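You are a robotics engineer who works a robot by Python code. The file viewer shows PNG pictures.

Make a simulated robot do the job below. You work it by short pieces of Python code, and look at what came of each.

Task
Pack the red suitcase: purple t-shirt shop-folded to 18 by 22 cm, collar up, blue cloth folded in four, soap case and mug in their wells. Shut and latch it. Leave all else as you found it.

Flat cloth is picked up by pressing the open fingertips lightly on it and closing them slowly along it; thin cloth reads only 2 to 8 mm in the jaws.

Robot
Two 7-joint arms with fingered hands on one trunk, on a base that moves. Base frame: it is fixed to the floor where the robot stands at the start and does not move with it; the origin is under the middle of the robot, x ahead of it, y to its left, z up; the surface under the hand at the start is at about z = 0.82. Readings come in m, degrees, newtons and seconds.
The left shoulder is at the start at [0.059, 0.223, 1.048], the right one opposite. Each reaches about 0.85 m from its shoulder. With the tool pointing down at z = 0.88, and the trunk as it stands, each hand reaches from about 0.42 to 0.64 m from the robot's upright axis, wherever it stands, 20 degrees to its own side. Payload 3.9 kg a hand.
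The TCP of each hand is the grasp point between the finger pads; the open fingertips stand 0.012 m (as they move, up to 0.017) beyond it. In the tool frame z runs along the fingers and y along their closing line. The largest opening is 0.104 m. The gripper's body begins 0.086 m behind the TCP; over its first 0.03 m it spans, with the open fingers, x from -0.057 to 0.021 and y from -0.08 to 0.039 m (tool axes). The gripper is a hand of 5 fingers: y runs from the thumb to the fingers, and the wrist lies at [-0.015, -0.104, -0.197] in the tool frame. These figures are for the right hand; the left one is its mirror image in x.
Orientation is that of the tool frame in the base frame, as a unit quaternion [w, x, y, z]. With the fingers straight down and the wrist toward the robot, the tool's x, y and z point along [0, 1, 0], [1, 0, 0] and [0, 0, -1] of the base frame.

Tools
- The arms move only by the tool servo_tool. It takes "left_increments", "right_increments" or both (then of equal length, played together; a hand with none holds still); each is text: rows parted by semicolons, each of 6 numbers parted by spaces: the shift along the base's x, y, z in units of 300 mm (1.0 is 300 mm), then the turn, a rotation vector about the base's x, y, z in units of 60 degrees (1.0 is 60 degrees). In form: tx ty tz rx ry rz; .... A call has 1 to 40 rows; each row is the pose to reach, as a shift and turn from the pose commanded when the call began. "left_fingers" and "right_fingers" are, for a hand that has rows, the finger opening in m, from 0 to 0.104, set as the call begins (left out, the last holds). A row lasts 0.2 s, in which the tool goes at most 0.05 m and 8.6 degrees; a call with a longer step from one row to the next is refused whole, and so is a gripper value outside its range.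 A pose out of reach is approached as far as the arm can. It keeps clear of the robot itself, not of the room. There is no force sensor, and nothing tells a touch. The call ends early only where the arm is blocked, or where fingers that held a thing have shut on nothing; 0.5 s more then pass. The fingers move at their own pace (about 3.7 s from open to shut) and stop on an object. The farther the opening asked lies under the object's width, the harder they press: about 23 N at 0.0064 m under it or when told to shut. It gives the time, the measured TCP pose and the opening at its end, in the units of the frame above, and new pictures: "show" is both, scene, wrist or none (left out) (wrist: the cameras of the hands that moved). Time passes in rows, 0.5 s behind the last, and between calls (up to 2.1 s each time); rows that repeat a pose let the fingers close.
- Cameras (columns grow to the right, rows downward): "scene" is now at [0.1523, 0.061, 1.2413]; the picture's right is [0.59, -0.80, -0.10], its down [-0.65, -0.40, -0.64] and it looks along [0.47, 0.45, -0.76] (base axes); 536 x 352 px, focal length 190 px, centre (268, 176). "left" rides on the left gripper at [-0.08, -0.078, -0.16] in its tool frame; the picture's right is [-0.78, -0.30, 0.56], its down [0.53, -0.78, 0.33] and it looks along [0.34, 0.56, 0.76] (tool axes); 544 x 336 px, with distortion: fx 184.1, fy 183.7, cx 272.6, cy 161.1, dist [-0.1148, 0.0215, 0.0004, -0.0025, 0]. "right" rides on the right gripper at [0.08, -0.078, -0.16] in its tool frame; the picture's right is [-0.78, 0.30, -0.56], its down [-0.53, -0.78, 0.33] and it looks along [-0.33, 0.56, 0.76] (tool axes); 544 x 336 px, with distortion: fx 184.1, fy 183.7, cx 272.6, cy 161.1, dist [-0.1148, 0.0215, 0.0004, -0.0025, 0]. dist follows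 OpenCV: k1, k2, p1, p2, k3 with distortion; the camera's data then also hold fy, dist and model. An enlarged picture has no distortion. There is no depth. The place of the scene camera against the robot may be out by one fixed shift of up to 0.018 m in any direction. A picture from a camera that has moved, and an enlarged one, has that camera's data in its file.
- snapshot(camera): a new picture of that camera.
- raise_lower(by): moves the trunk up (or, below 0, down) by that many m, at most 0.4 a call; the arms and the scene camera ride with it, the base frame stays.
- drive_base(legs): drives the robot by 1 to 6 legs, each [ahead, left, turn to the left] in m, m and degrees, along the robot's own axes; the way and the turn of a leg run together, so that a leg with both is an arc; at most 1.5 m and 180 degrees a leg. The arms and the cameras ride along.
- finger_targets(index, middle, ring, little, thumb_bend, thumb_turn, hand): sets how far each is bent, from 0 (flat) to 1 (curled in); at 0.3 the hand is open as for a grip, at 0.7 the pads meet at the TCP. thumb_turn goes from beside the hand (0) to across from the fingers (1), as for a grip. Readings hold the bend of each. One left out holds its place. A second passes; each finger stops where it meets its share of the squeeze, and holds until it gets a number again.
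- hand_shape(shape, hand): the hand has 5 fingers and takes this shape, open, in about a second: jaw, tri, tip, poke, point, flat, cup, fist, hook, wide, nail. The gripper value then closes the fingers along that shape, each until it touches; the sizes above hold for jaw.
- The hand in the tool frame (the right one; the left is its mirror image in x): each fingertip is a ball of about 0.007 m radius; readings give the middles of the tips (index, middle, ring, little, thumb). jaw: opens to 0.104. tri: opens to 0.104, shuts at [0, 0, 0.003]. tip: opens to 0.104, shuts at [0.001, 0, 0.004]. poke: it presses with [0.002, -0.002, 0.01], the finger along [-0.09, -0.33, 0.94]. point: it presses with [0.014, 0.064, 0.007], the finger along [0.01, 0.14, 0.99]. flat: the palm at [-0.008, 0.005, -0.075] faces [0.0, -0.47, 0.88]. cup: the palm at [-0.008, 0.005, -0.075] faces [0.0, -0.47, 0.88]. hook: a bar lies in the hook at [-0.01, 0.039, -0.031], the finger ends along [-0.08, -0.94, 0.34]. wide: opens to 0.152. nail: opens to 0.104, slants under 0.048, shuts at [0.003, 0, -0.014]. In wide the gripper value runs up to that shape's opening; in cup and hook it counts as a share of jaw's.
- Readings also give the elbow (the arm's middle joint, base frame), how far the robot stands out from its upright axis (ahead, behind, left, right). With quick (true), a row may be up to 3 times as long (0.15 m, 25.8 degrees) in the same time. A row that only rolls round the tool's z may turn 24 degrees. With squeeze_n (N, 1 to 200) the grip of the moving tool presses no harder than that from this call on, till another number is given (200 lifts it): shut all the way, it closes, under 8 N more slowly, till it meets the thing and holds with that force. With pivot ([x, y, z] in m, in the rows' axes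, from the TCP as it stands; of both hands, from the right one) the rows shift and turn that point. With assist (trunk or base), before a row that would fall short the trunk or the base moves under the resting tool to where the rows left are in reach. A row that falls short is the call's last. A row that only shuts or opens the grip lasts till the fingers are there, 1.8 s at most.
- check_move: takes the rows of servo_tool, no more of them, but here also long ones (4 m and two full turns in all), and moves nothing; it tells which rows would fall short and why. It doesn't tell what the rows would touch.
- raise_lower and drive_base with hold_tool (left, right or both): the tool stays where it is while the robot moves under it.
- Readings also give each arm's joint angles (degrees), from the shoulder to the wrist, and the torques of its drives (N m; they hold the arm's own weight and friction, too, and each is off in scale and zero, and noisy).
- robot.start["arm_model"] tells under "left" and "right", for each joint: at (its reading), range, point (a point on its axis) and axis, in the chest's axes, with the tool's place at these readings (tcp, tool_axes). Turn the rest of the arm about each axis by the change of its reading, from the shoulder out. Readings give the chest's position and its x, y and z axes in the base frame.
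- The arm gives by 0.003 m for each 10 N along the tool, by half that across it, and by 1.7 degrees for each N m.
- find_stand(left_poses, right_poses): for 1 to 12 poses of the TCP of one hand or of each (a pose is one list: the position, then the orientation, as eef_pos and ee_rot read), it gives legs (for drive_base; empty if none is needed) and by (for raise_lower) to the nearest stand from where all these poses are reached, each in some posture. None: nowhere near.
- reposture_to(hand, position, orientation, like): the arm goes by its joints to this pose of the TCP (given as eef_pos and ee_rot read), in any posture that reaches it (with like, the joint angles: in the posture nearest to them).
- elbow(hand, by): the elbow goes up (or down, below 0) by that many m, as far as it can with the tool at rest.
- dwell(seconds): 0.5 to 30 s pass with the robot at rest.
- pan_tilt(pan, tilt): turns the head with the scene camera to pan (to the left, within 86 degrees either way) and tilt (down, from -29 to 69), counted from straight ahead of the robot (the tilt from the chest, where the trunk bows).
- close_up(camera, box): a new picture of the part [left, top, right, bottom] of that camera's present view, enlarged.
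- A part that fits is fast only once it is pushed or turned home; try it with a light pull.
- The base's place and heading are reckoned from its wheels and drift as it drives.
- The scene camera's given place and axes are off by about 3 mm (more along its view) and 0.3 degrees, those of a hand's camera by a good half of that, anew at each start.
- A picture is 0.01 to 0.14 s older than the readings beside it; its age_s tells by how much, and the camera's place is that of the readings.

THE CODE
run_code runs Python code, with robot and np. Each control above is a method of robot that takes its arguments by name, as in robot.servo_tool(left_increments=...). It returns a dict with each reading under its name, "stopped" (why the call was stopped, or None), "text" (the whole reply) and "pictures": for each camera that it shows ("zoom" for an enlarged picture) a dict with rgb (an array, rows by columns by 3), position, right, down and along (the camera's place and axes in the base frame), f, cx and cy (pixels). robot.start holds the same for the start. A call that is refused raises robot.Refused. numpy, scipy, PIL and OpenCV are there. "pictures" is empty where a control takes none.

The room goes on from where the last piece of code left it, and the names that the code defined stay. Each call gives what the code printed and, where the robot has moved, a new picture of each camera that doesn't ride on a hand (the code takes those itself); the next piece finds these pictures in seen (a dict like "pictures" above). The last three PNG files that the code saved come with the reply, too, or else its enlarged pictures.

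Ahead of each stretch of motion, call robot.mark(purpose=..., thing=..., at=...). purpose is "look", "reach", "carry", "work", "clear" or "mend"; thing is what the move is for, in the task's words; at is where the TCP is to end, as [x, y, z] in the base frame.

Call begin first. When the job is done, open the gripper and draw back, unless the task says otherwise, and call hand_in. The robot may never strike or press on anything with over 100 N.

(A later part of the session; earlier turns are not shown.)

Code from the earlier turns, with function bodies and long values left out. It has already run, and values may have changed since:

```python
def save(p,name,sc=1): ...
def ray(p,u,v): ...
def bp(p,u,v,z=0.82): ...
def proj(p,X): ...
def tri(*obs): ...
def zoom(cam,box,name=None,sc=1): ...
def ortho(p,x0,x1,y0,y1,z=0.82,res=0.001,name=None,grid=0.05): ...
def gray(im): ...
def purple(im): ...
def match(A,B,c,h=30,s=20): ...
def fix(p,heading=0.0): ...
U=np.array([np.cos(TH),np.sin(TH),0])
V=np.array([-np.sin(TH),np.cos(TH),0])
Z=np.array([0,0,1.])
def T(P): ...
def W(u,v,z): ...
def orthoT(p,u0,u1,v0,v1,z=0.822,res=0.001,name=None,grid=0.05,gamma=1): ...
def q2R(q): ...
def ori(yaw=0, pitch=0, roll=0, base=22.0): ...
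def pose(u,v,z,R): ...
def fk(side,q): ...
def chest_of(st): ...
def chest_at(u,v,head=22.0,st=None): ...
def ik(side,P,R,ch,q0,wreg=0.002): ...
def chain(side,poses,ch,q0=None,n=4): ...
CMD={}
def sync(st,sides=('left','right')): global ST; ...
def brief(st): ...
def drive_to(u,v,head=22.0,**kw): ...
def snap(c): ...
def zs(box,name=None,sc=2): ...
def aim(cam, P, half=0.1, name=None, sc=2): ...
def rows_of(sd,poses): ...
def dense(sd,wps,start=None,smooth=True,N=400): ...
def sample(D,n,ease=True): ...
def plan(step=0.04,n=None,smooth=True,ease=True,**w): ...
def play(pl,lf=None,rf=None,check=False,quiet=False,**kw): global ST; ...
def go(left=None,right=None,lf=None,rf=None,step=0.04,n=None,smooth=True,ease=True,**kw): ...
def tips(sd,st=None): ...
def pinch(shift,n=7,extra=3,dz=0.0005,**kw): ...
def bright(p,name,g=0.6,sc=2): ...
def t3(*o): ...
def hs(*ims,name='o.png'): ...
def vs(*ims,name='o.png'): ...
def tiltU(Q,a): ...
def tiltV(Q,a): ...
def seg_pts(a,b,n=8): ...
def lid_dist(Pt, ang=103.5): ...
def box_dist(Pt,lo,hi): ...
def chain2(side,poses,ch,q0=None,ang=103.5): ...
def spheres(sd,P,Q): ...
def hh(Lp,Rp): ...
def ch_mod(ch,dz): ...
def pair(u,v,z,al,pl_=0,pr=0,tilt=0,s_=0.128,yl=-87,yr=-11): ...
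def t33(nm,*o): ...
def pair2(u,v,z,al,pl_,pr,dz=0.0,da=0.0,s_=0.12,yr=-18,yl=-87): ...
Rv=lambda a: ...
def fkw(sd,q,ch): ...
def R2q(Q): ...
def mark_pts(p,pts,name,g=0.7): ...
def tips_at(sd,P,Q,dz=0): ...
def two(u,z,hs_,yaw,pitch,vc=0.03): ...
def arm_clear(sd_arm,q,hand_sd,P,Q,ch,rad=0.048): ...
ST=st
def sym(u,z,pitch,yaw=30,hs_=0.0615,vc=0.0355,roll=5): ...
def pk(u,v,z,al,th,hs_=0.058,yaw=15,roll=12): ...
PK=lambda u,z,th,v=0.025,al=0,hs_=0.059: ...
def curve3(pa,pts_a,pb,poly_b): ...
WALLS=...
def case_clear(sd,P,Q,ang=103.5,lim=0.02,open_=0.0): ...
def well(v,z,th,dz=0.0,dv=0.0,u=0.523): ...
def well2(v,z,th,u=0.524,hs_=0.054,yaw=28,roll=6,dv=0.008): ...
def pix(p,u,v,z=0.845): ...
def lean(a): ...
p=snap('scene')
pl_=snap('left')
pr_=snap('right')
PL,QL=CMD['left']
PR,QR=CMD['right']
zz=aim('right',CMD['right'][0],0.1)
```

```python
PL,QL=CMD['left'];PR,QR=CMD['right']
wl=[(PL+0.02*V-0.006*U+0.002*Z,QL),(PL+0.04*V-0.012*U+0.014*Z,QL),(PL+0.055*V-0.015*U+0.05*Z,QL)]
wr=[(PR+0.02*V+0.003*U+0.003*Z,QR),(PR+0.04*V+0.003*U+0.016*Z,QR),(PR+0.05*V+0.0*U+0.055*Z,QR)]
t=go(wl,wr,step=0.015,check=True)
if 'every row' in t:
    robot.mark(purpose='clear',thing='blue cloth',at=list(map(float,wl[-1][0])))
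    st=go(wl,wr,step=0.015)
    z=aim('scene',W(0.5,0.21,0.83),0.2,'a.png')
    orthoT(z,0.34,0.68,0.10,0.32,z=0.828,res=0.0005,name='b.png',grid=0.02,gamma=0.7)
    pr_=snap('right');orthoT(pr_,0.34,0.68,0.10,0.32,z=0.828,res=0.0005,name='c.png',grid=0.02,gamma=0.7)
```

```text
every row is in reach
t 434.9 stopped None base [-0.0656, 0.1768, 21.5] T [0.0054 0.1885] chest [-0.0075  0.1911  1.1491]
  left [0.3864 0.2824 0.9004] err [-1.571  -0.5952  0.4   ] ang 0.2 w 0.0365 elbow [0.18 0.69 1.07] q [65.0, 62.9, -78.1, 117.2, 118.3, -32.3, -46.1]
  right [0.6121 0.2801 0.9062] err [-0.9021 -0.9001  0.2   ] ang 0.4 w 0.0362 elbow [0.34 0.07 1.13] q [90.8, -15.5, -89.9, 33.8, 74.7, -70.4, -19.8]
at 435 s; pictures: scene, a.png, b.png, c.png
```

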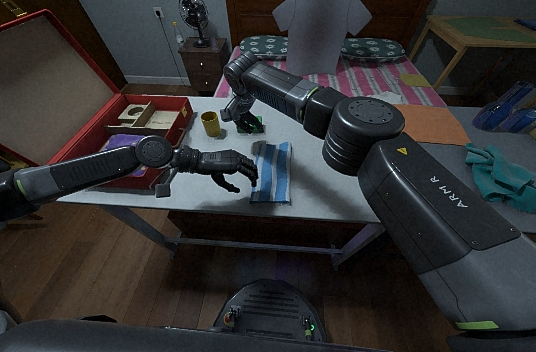

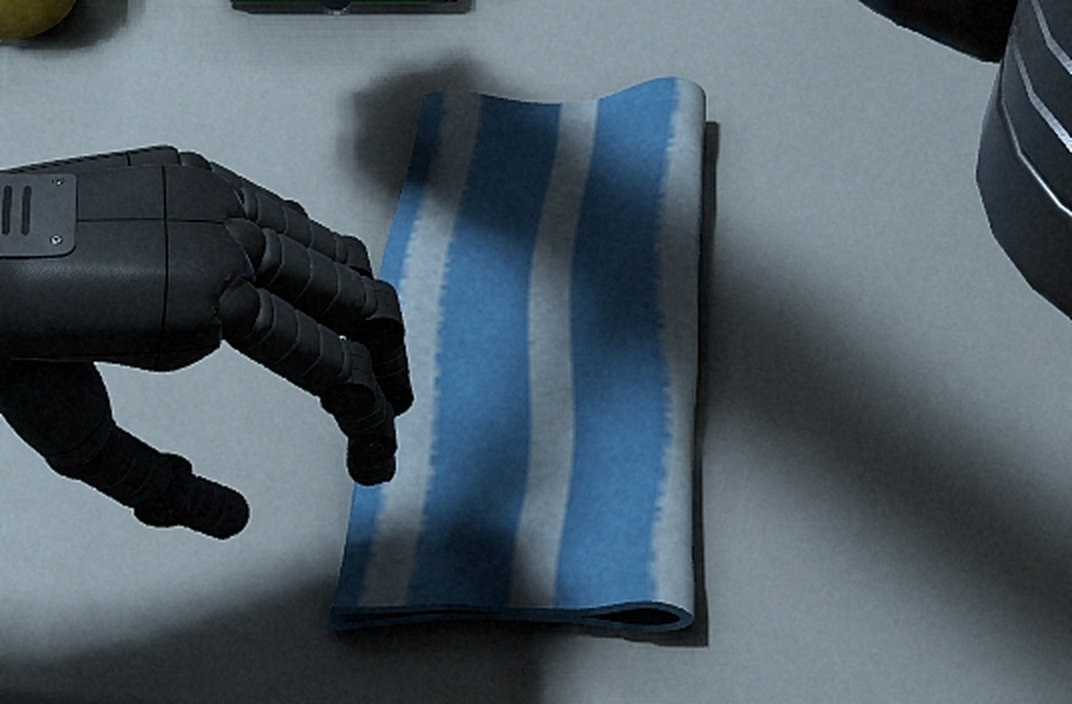

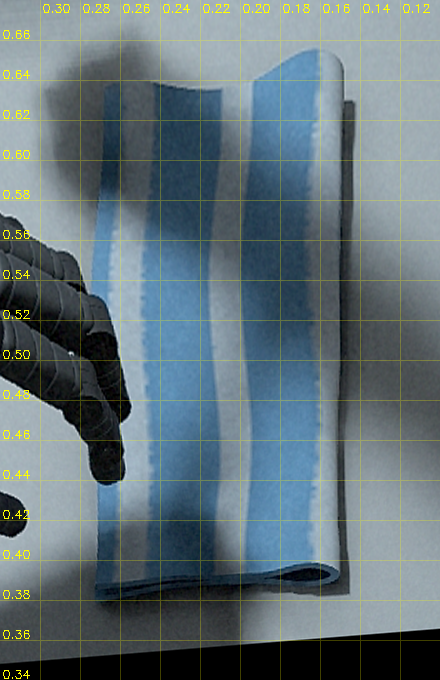

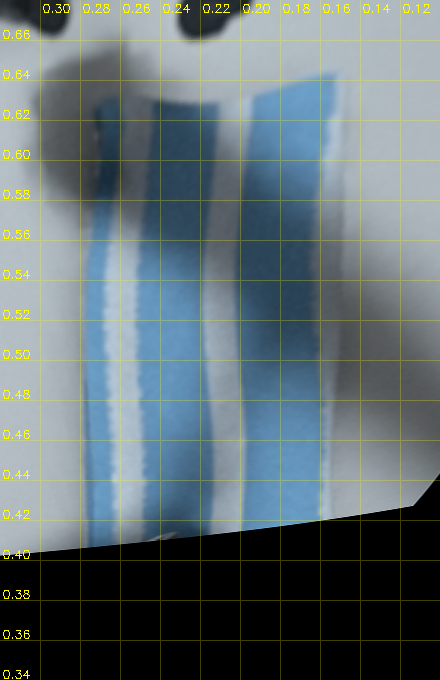

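```python
print([l for l in ST['text'].split('\n') if 'stands' in l or 'upright' in l]); print([k for k in ST.keys()])
print(ST['text'][:1500])
print(WALLS)
wl=[(W(0.34,0.38,0.95),tiltU(ori(-65,0),15)),(W(0.31,0.45,0.98),tiltU(ori(-55,-5),5))]
wr=[(W(0.60,0.25,0.905),tiltU(ori(30,0),12)),(W(0.594,0.225,0.865),ori(0,0))]
t=go(wl,wr,step=0.03,check=True)
```

```text
['stands out: [0.67, 0.39, 0.58, 0.29]']
['stopped', 'text', 'time', 'left_eef_pos', 'left_ee_rot', 'left_width', 'left_shape', 'left_bend', 'left_fingertips', 'left_joint angles', 'left_joint torques', 'left_elbow', 'right_eef_pos', 'right_ee_rot', 'right_width', 'right_shape', 'right_bend', 'right_fingertips', 'right_joint angles', 'right_joint torques', 'right_elbow', "left joints allow a turn about the tool's z of", "right joints allow a turn about the tool's z of", 'trunk travel left (down, up)', 'robot x, y, heading', 'stands out', 'chest position', 'chest axes', 'head pan, tilt', 'pictures']
time: 434.9
left_eef_pos: [0.2525, 0.4066, 0.9004]
left_ee_rot: [0.226, 0.923, 0.31, 0.013]
left_width: 0.0365
left_shape: jaw
left_bend: [0.56, 0.56, 0.56, 0.56, 0.57, 1.0]
left_fingertips: [[-0.0053, 0.0247, 0.0036], [0.0109, 0.0245, 0.0047], [0.028, 0.0262, 0.0005], [0.0425, 0.0268, -0.0123], [0.0001, -0.0264, 0.0029]]
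left_joint angles: [65.0, 62.9, -78.1, 117.2, 118.3, -32.3, -46.1]
left_joint torques: [13.01, 5.42, 6.11, 1.11, 0.66, 0.65, -0.15]
left_elbow: [-0.091, 0.711, 1.072]
right_eef_pos: [0.4626, 0.489, 0.9062]
right_ee_rot: [0.159, 0.023, 0.964, -0.21]
right_width: 0.0362
right_shape: jaw
right_bend: [0.56, 0.56, 0.56, 0.56, 0.56, 1.0]
right_fingertips: [[0.0065, 0.0252, 0.0044], [-0.011, 0.0246, 0.0043], [-0.0276, 0.0263, 0.0006], [-0.0426, 0.027, -0.0123], [0.0005, -0.0254, 0.003]]
right_joint angles: [90.8, -15.5, -89.9, 33.8, 74.7, -70.4, -19.8]
right_joint torques: [20.41, 0.12, 3.4, -0.85, -0.32, 0.2, -0.29]
right_elbow: [0.289, 0.193, 1.133]
left joints allow a turn about the tool's z of: [170.0, -10.0]
right joints allow a turn about the tool's z of: [70.0, -10.0]
trunk travel left (down, up): [-0.264, 0.128]
robot x, y, heading: [-0.0656, 0.1768, 21.5]
stands out: [0.67, 0.39, 0.58, 0.29]
chest position: [-0.0786, 0.1744, 1.1491]
chest axes: [[0.9273, 0.3694, -0.0612], [-0.3702, 0.929, -0.0021], [0.0561, 0.0246, 0.9981]]
head pan, tilt: [4.9, 49.9]
{'near': ([0.402, 0.586, 0.82], [0.407, 0.864, 0.903]), 'far': ([0.804, 0.586, 0.82], [0.81, 0.864, 0.903]), 'front': ([0.402, 0.586, 0.82], [0.81, 0.594, 0.903]), 'back': ([0.402, 0.858, 0.82], [0.81, 0.864, 0.903]), 'div': ([0.636, 0.586, 0.82], [0.642, 0.864, 0.878]), 'div2': ([0.64, 0.755, 0.82], [0.81, 0.76, 0.878])}
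every row is in reach
at 435 s; pictures: scene
```

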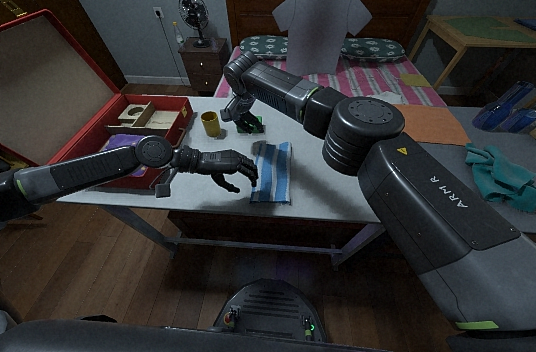

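```python
robot.mark(purpose='reach',thing='blue cloth',at=list(map(float,W(0.594,0.225,0.836))))
wr=[(W(0.60,0.25,0.90),tiltU(ori(30,0),12)),(W(0.593,0.227,0.853),ori(0,0))]
st=go(wl,wr,rf=0.048,step=0.03)
z=aim('scene',W(0.58,0.21,0.83),0.14,'a.png')
pr_=snap('right');bright(pr_,'b.png',0.7)
orthoT(pr_,0.50,0.68,0.12,0.32,z=0.827,res=0.0004,name='c.png',grid=0.02,gamma=0.7)
print(tips('right'))
```

```text
t 438.2 stopped None base [-0.0656, 0.1768, 21.5] T [0.0054 0.1885] chest [-0.008   0.191   1.1481]
  left [0.3085 0.4493 0.9803] err [-1.5423 -0.7367  0.3   ] ang 0.2 w 0.0362 elbow [0.04 0.74 1.15] q [81.1, 92.6, -70.1, 136.0, 105.9, -59.8, -12.5]
  right [0.5926 0.2262 0.8536] err [-0.42   -0.8144  0.6   ] ang 0.3 w 0.0464 elbow [ 0.35 -0.06  1.09] q [83.4, 7.6, -92.6, 74.4, 45.3, -71.2, 75.5]
[[0.6234 0.2318 0.85  ]
 [0.6237 0.2145 0.8491]
 [0.6232 0.1982 0.8532]
 [0.625  0.1834 0.8654]
 [0.5603 0.2263 0.8503]]
at 438 s; pictures: scene, a.png, b.png, c.png
```

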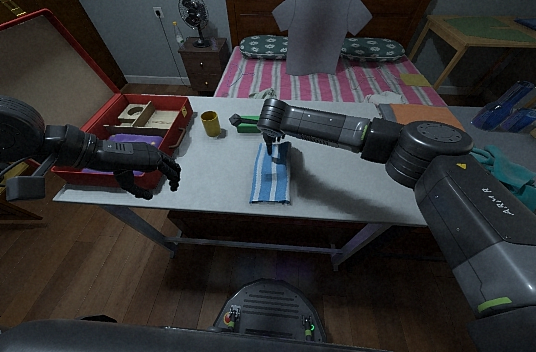

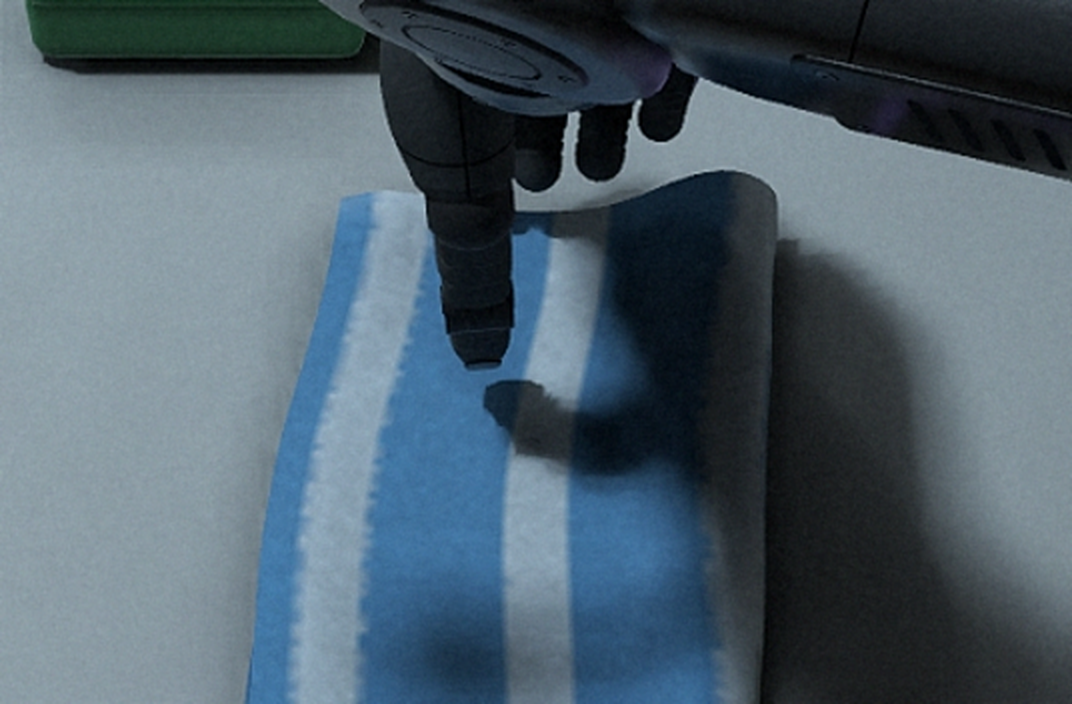

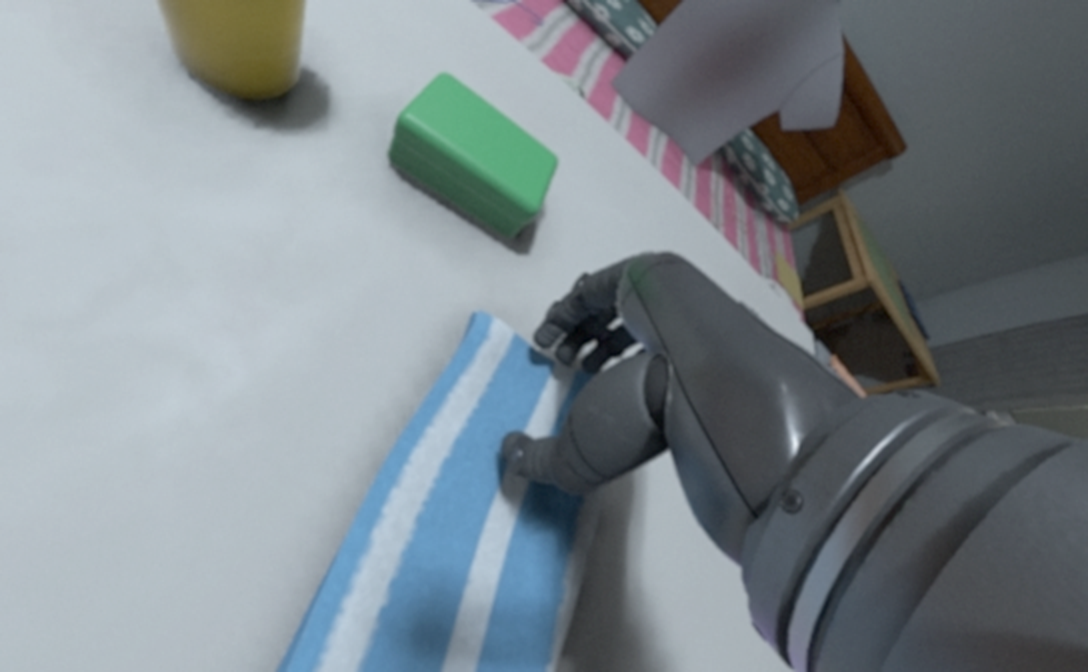

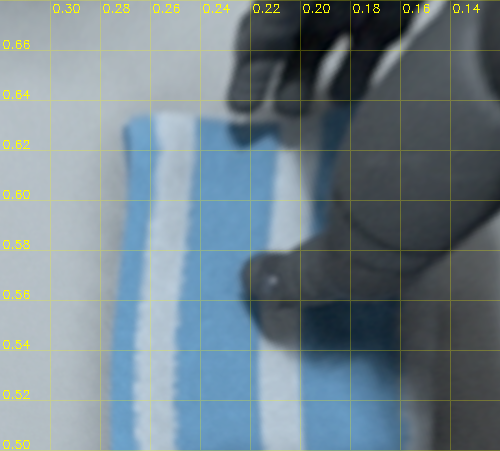

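```python
Q=ori(0,0)
st=go(None,[(W(0.5915,0.226,0.834),Q)],n=4)
print(tips('right'))
robot.mark(purpose='work',thing='blue cloth',at=list(map(float,W(0.55,0.226,0.885))))
st=pinch({'right':-0.016*U},n=7,extra=3,dz=0.001)
zz=aim('right',CMD['right'][0],0.1); bright(zz,'a.png',0.6)
print(tips('right'))
st=go(None,[(W(0.572,0.226,0.850),Q),(W(0.560,0.226,0.872),Q)],n=5)
z=aim('scene',W(0.56,0.21,0.85),0.16,'b.png')
zz=aim('right',CMD['right'][0],0.14); bright(zz,'c.png',0.6)
print(tips('right'))
```

```text
t 439.5 stopped None base [-0.0656, 0.1768, 21.5] T [0.0054 0.1885] chest [-0.0087  0.191   1.1481]
  left [0.308  0.4491 0.9804] err [-2.0255 -0.865   0.4   ] ang 0.2 w 0.0362 elbow [0.04 0.74 1.15] q [81.1, 92.6, -70.2, 136.0, 105.8, -59.8, -12.5]
  right [0.5912 0.2254 0.8367] err [-0.3342 -0.6451  2.7   ] ang 0.3 w 0.0467 elbow [ 0.35 -0.06  1.08] q [81.7, 7.4, -93.2, 73.6, 43.7, -70.0, 75.9]
[[0.622  0.2311 0.8332]
 [0.6223 0.2138 0.8323]
 [0.6219 0.1975 0.8363]
 [0.6236 0.1826 0.8485]
 [0.5589 0.2254 0.8333]]
t 442.1 stopped None base [-0.0656, 0.1768, 21.5] T [0.0054 0.1885] chest [-0.0089  0.1909  1.1481]
  left [0.3078 0.4492 0.9805] err [-2.211  -0.7901  0.5   ] ang 0.2 w 0.0362 elbow [0.04 0.74 1.15] q [81.1, 92.6, -70.1, 136.0, 105.9, -59.8, -12.5]
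  right [0.5745 0.2256 0.8382] err [-0.9532 -0.4018  3.2   ] ang 0.2 w 0.0 elbow [ 0.35 -0.07  1.08] q [81.5, 8.7, -93.1, 78.0, 43.0, -72.4, 78.1]
[[0.5793 0.2306 0.8332]
 [0.5807 0.2158 0.8325]
 [0.5738 0.197  0.8367]
 [0.5766 0.1832 0.8503]
 [0.5634 0.2249 0.8341]]
t 444.0 stopped None base [-0.0656, 0.1768, 21.5] T [0.0054 0.1885] chest [-0.008   0.1909  1.1479]
  left [0.3085 0.4491 0.9803] err [-1.487  -0.8668  0.3   ] ang 0.2 w 0.0362 elbow [0.04 0.74 1.15] q [81.1, 92.6, -70.1, 136.0, 105.9, -59.8, -12.5]
  right [0.5596 0.2246 0.8724] err [-0.4051 -1.3714  0.4   ] ang 0.3 w 0.0 elbow [ 0.35 -0.08  1.1 ] q [84.9, 10.4, -92.0, 84.1, 45.6, -76.9, 79.5]
[[0.5644 0.2296 0.8674]
 [0.5664 0.2149 0.8672]
 [0.5588 0.196  0.8709]
 [0.5616 0.1823 0.8846]
 [0.5485 0.2239 0.8683]]
at 444 s; pictures: scene, a.png, b.png, c.png
```

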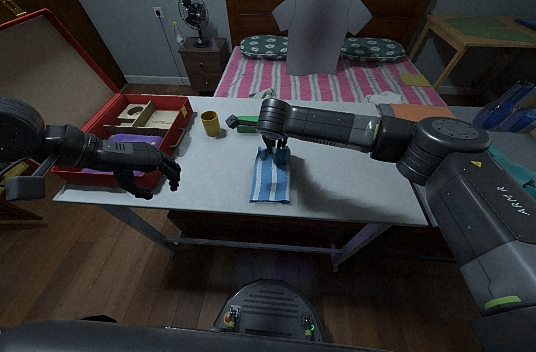

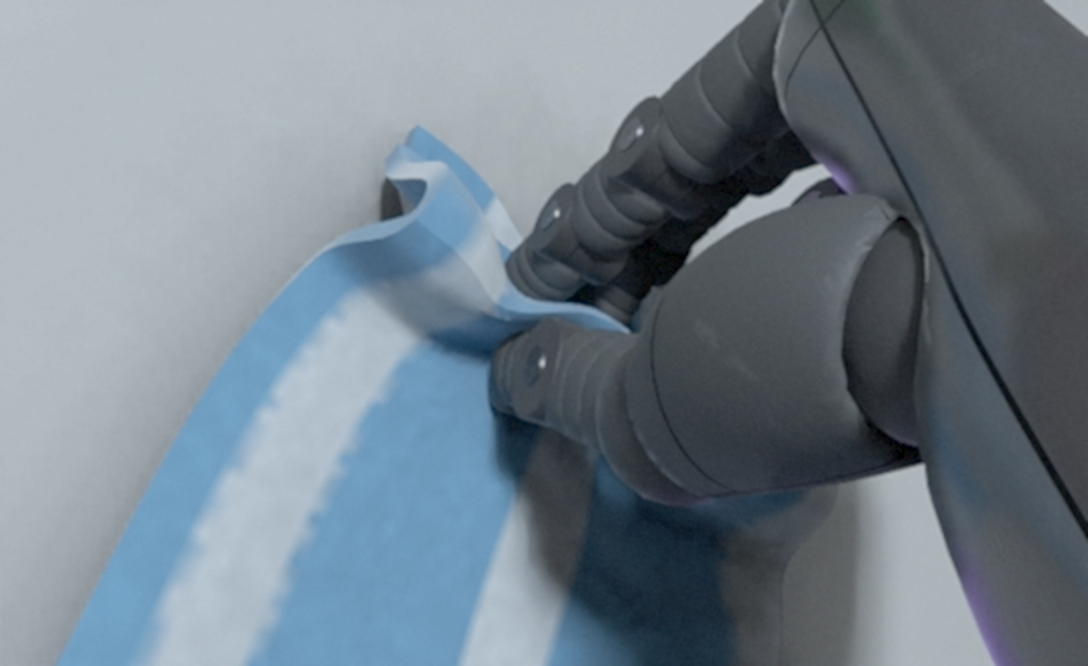

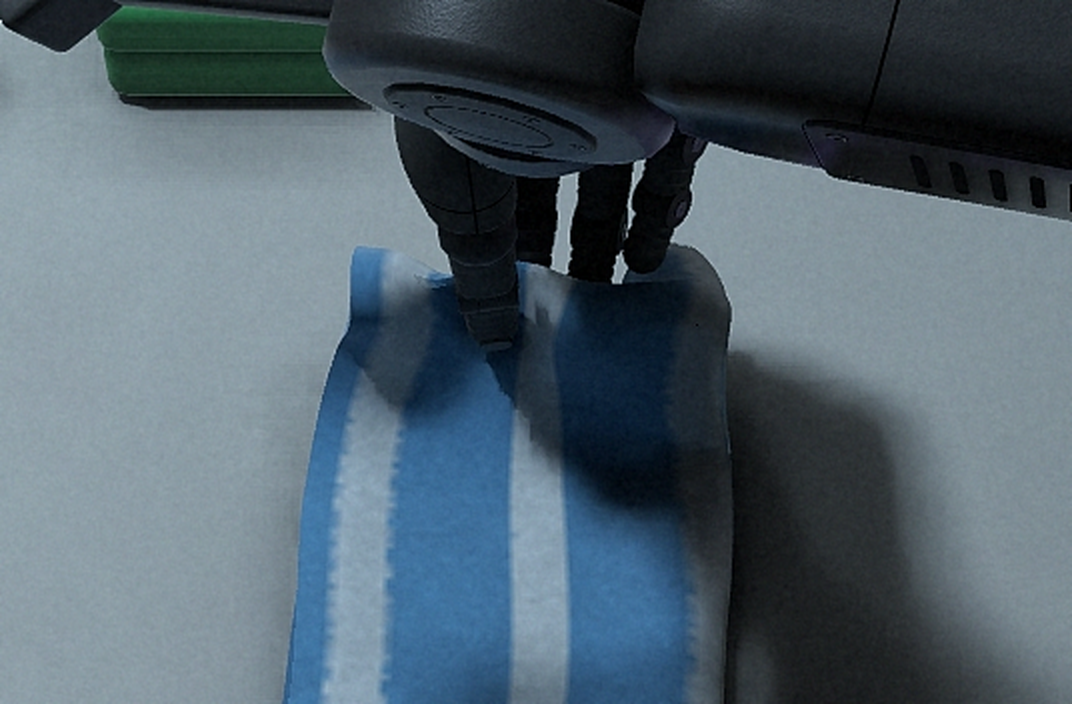

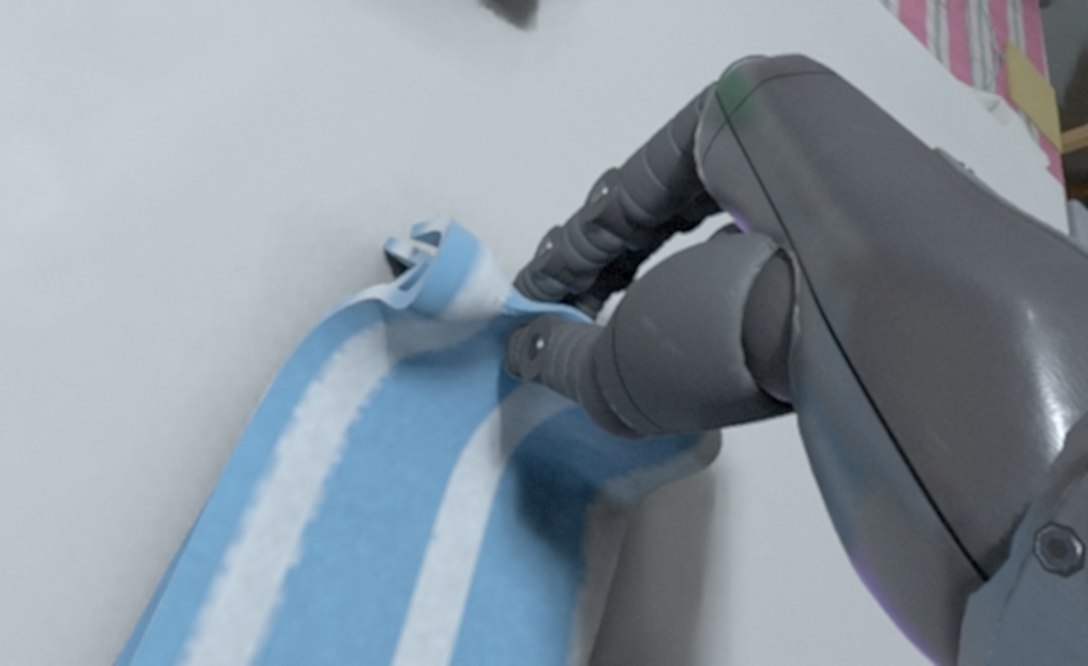

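```python
pl_=snap('left');bright(pl_,'a.png',0.7);print(proj(pl_,W(0.56,0.25,0.85)))
try:
    zz=aim('left',W(0.54,0.24,0.85),0.14); bright(zz,'b.png',0.6)
except Exception as e: print(e)
pr_=snap('right');orthoT(pr_,0.36,0.66,0.12,0.32,z=0.827,res=0.0005,name='c.png',grid=0.02,gamma=0.7)
```

```text
[[236.7297 120.1724]]
at 444 s; pictures: a.png, b.png, c.png
```

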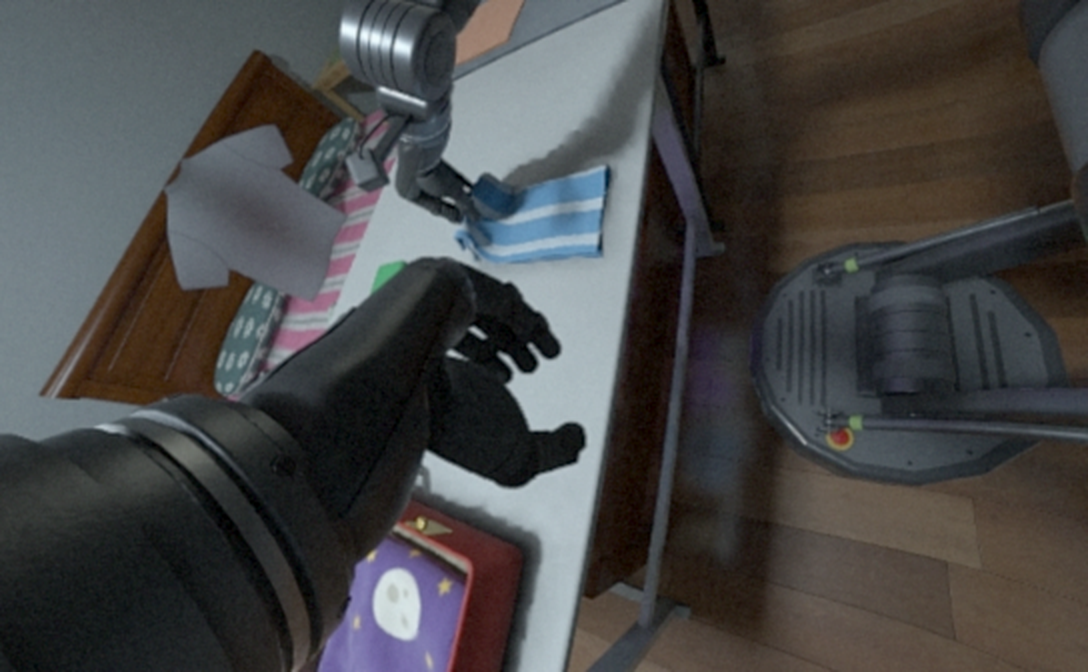

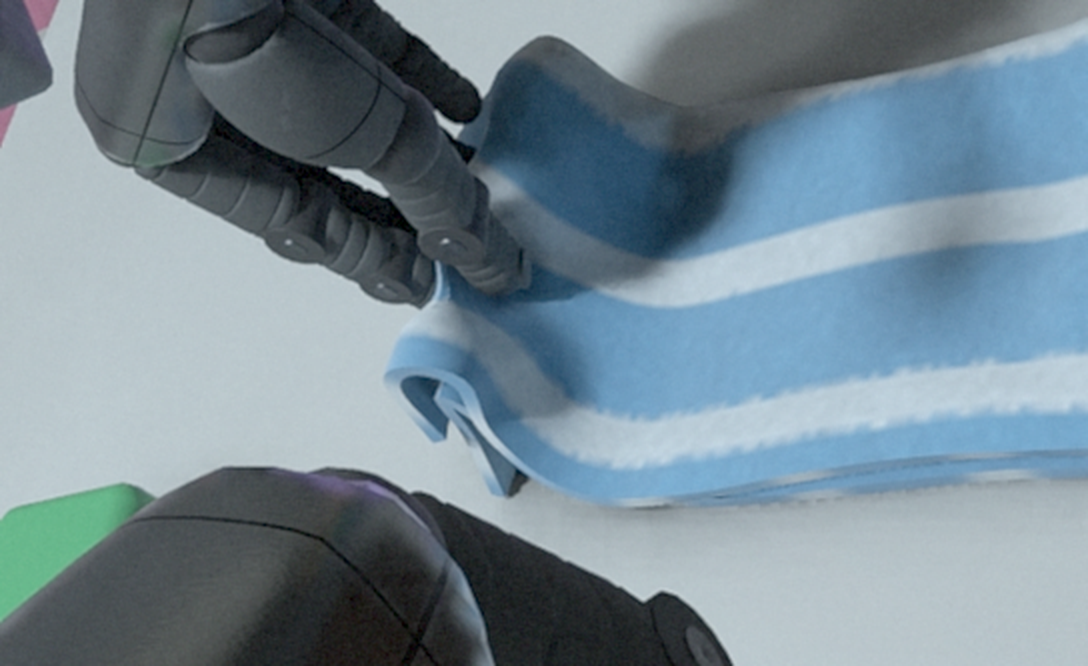

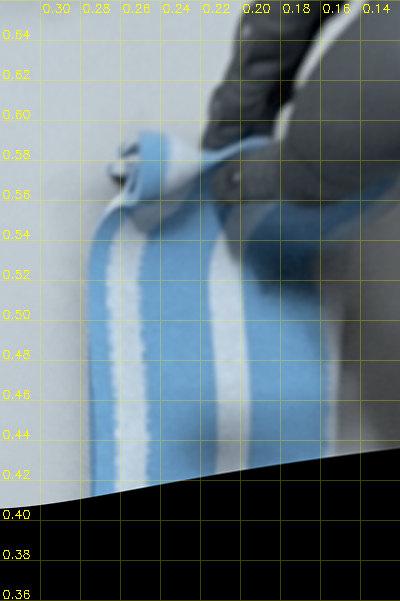

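```python
wr=[(W(0.54,0.226,0.890),ori(0,-2)),(W(0.505,0.226,0.898),ori(0,-4)),(W(0.472,0.226,0.888),ori(0,-6)),(W(0.452,0.226,0.870),ori(0,-8))]
t=go(None,wr,step=0.014,check=True)
if 'every row' in t:
    robot.mark(purpose='work',thing='blue cloth',at=list(map(float,W(0.44,0.226,0.86))))
    st=go(None,wr,step=0.014)
    z=aim('scene',W(0.47,0.21,0.84),0.16,'a.png')
    zz=aim('left',W(0.46,0.23,0.84),0.14); bright(zz,'b.png',0.6)
    zz=aim('right',CMD['right'][0],0.14); bright(zz,'c.png',0.6)
    print(tips('right'))
```

```text
every row is in reach
t 446.2 stopped None base [-0.0656, 0.1768, 21.5] T [0.0054 0.1885] chest [-0.0082  0.1908  1.1478]
  left [0.3083 0.4491 0.9804] err [-1.7099 -0.8846  0.4   ] ang 0.2 w 0.0362 elbow [0.04 0.74 1.15] q [81.1, 92.6, -70.1, 136.0, 105.9, -59.8, -12.5]
  right [0.4509 0.2249 0.8705] err [-1.1295 -1.1245  0.5   ] ang 0.2 w 0.0 elbow [ 0.35 -0.09  1.09] q [83.7, 13.6, -90.9, 102.4, 51.1, -88.4, 89.5]
[[0.4549 0.2299 0.8649]
 [0.4566 0.2152 0.8648]
 [0.4498 0.1963 0.869 ]
 [0.4544 0.1825 0.8821]
 [0.4393 0.2242 0.868 ]]
at 446 s; pictures: scene, a.png, b.png, c.png
```

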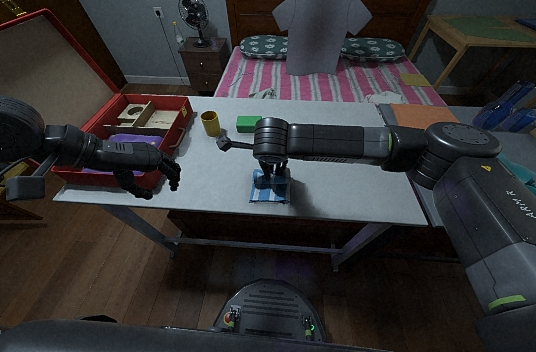

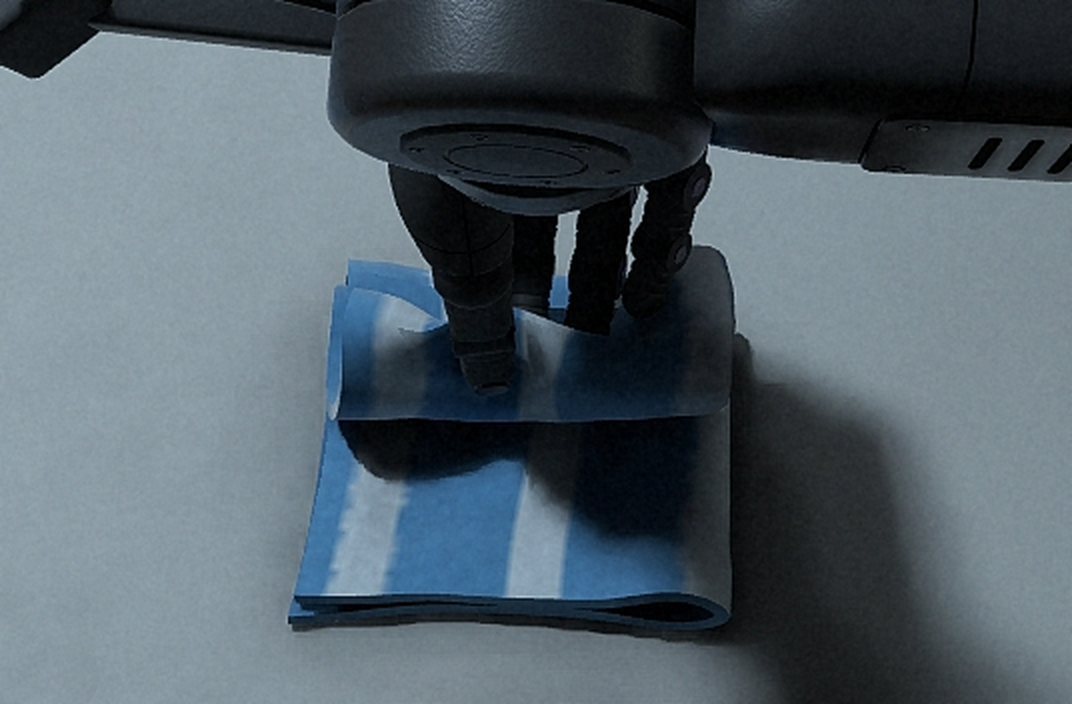

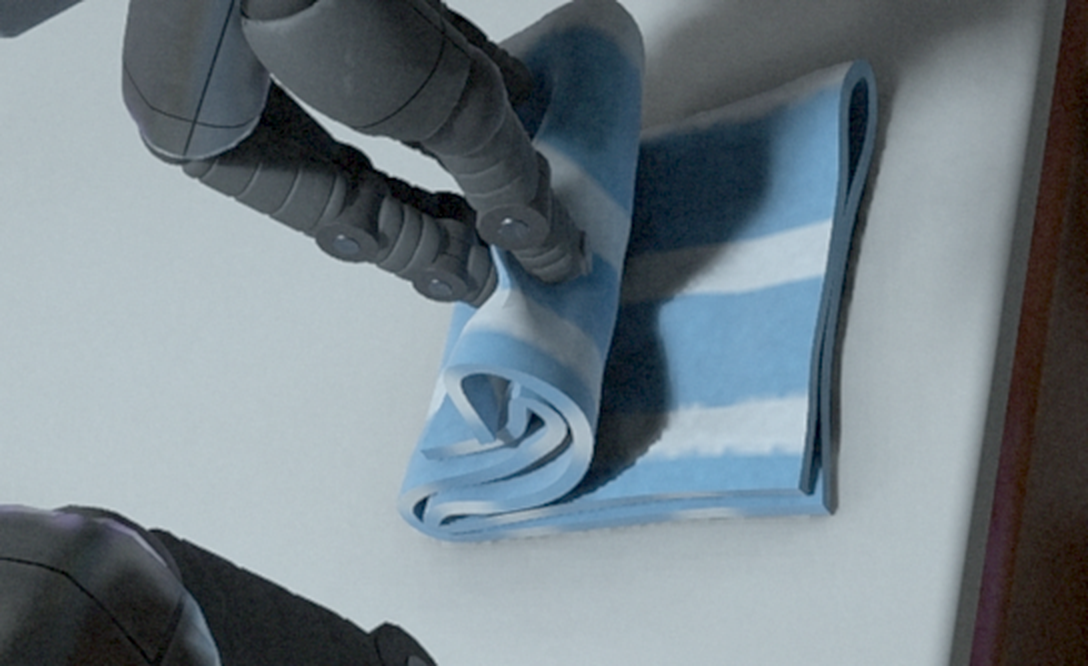

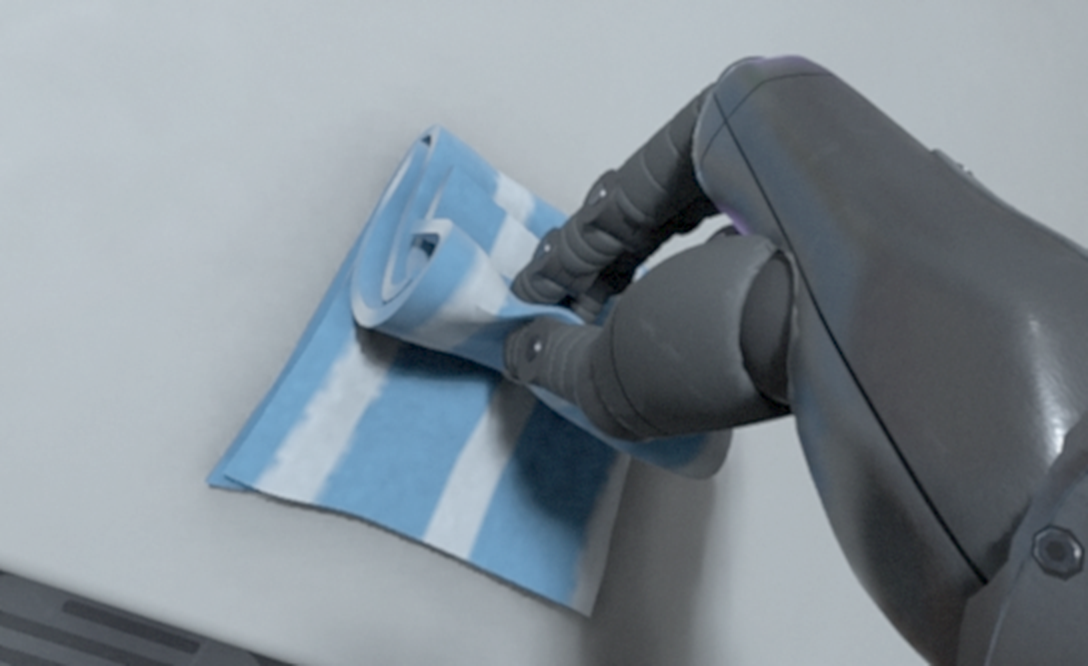

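```python
zl=aim('left',W(0.46,0.23,0.84),0.14)
for nm,x,y,zz_ in [('near-left bottom',832,512,0.822),('near-left 2nd',806,492,0.829),('apex left',400,510,0.833),('lead crest left',593,450,0.85),('near right',862,62,0.83),('top ridge',470,368,0.87),('tail end',425,455,0.845)]:
    print(nm,T(bp(zl,x/2,y/2,zz_)).round(4))
for nm,x,y,zz_ in [('near-left bottom',290,622,0.822),('near right',730,612,0.83),('apex left',349,262,0.84),('lead crest left',332,418,0.85),('lead crest right',722,410,0.85)]:
    print(nm,T(bp(z,x/2,y/2,zz_)).round(4))
for pt in (10,20,30,40):
    print(pt);go(None,[(W(0.45,0.226,0.885),ori(0,pt))],step=0.02,check=True)
```

```text
near-left bottom [0.3778 0.2766 0.822 ]
near-left 2nd [0.3817 0.2748 0.829 ]
apex left [0.5008 0.2714 0.833 ]
lead crest left [0.4291 0.2708 0.85  ]
near right [0.3887 0.1509 0.83  ]
top ridge [0.4557 0.2571 0.87  ]
tail end [0.4859 0.2631 0.845 ]
near-left bottom [0.3841 0.2737 0.822 ]
near right [0.3926 0.1505 0.83  ]
apex left [0.5004 0.2702 0.84  ]
lead crest left [0.4354 0.2664 0.85  ]
lead crest right [0.4469 0.1553 0.85  ]
10
every row is in reach
20
every row is in reach
30
every row is in reach
40
every row is in reach
at 446 s; pictures: scene, 945_zoom.png
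```

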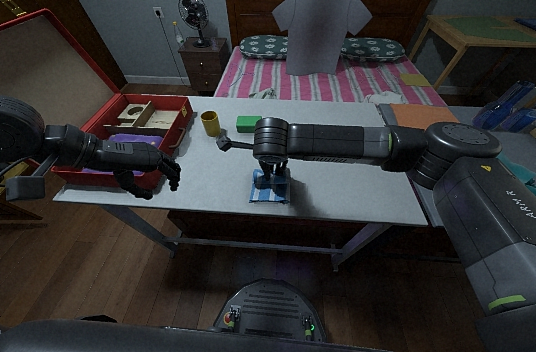

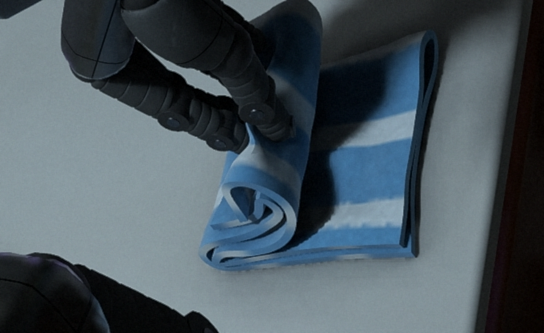

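```python
wr=[(W(0.446,0.226,0.874),ori(0,10)),(W(0.441,0.226,0.872),ori(0,28))]
st=go(None,wr,n=6)
zz=aim('left',W(0.46,0.23,0.84),0.14); bright(zz,'a.png',0.6)
P,Q=CMD['right']
robot.mark(purpose='clear',thing='blue cloth',at=list(map(float,P)))
st=play({'right':[(P+(0.006*Z-0.004*U)*min(1,(i+1)/6),Q) for i in range(8)]},rf=0.05)
zz=aim('left',W(0.46,0.23,0.84),0.14); bright(zz,'b.png',0.6)
zz=aim('right',CMD['right'][0],0.14); bright(zz,'c.png',0.6)
print(tips('right'))
```

```text
t 448.6 stopped None base [-0.0656, 0.1768, 21.5] T [0.0054 0.1885] chest [-0.0089  0.1909  1.1492]
  left [0.308  0.4492 0.9804] err [-1.9881 -0.7723  0.4   ] ang 0.2 w 0.0362 elbow [0.04 0.74 1.15] q [80.9, 92.5, -70.3, 135.9, 105.7, -59.6, -12.5]
  right [0.4404 0.2241 0.8719] err [-0.5682 -1.8682 -0.1   ] ang 0.3 w 0.0 elbow [ 0.35 -0.07  1.08] q [82.3, 9.2, -110.2, 117.1, 10.3, -103.4, 112.8]
t 450.6 stopped None base [-0.0656, 0.1768, 21.5] T [0.0054 0.1885] chest [-0.0089  0.1909  1.1492]
  left [0.308  0.4492 0.9804] err [-1.9881 -0.7723  0.4   ] ang 0.2 w 0.0362 elbow [0.04 0.74 1.15] q [80.9, 92.5, -70.3, 135.9, 105.7, -59.6, -12.6]
  right [0.4368 0.224  0.8779] err [-0.1898 -2.0228 -0.1   ] ang 0.2 w 0.0496 elbow [ 0.35 -0.07  1.08] q [82.5, 9.2, -109.5, 118.2, 10.7, -104.4, 112.4]
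[[0.4682 0.2301 0.8906]
 [0.4672 0.2129 0.8894]
 [0.4645 0.1952 0.8923]
 [0.4611 0.1819 0.9053]
 [0.4085 0.2245 0.8605]]
at 451 s; pictures: scene, a.png, b.png, c.png
```

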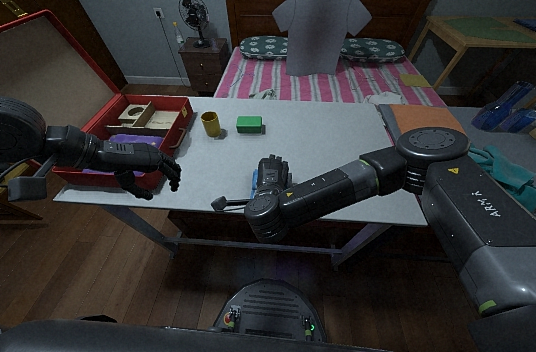

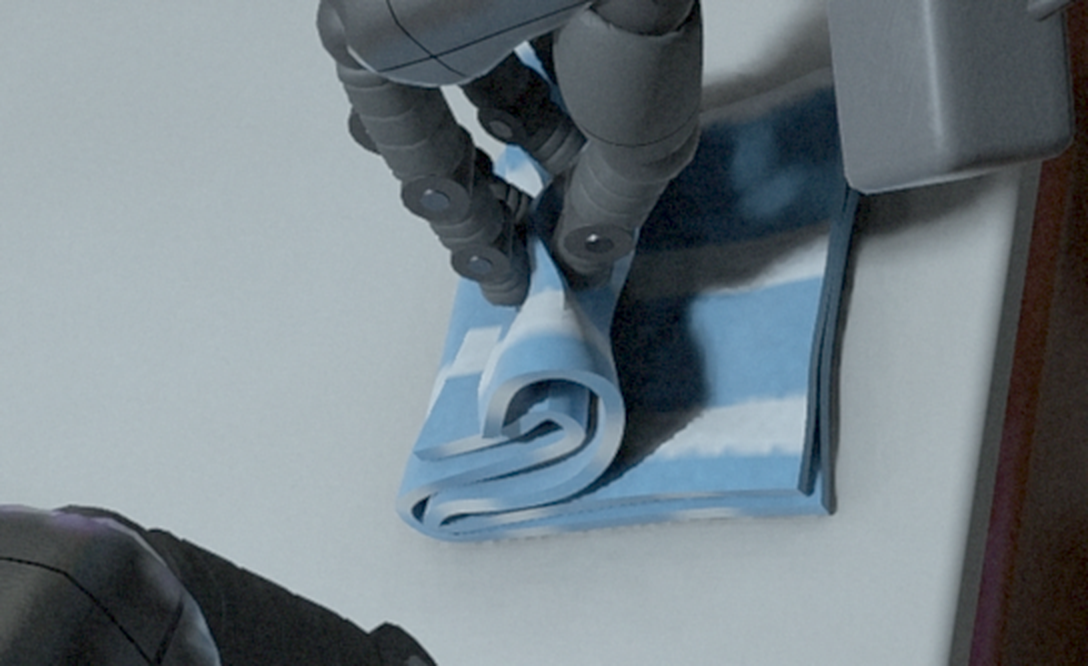

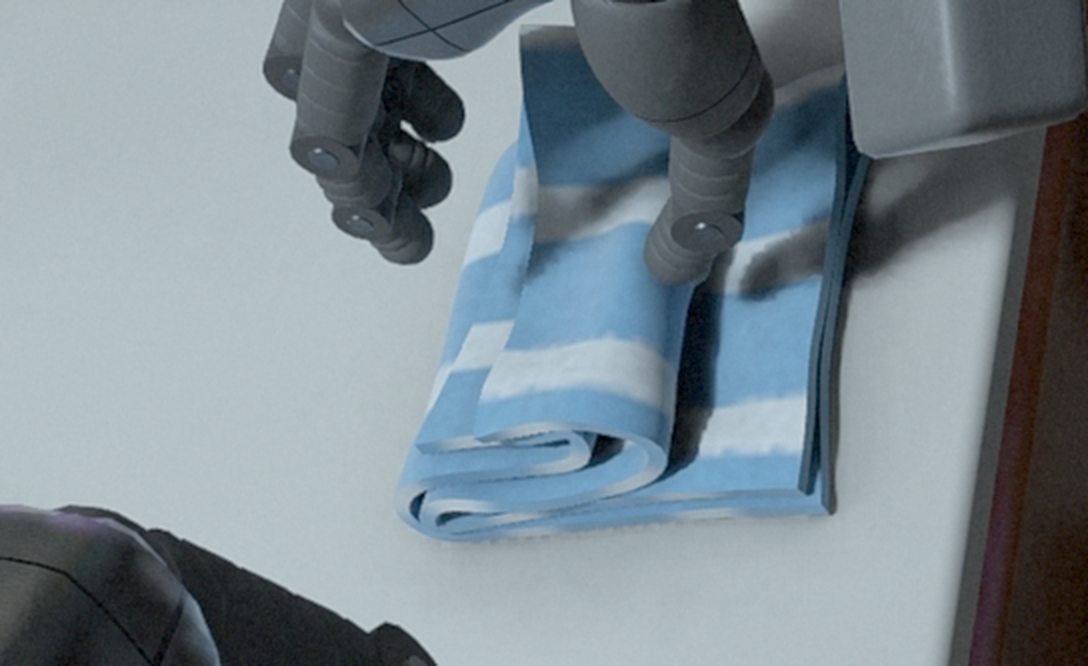

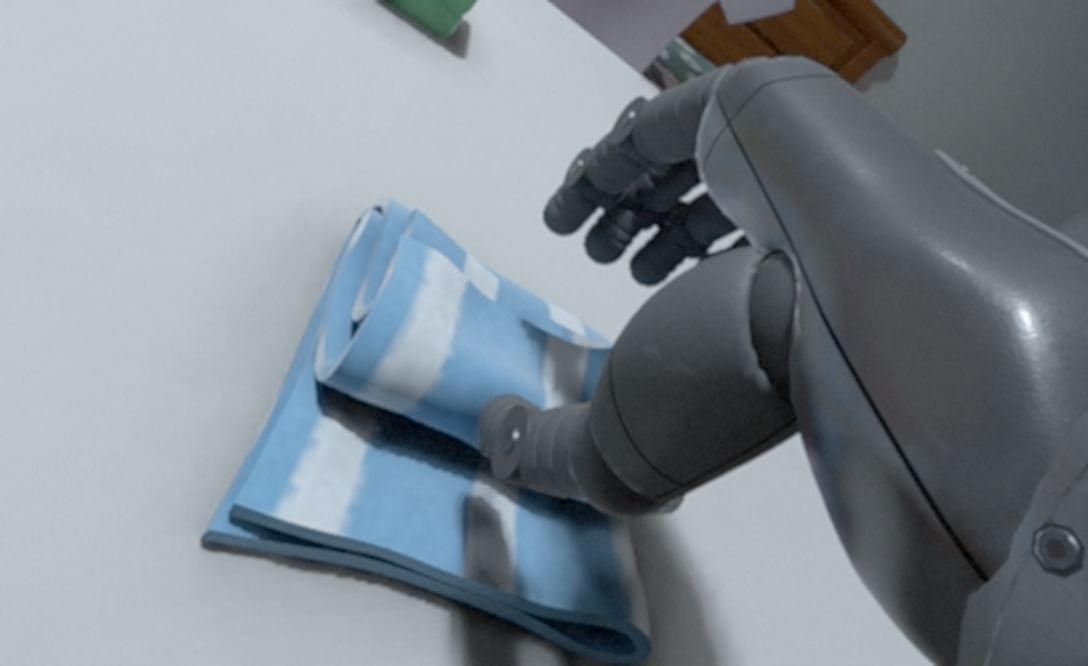

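```python
zl=aim('left',W(0.46,0.21,0.85),0.12); bright(zl,'a.png',0.6)
zr=aim('right',W(0.46,0.23,0.85),0.10); bright(zr,'b.png',0.6)
zs_=aim('scene',W(0.46,0.21,0.85),0.12); bright(zs_,'c.png',0.6)
```

```text
at 451 s; pictures: a.png, b.png, c.png
```

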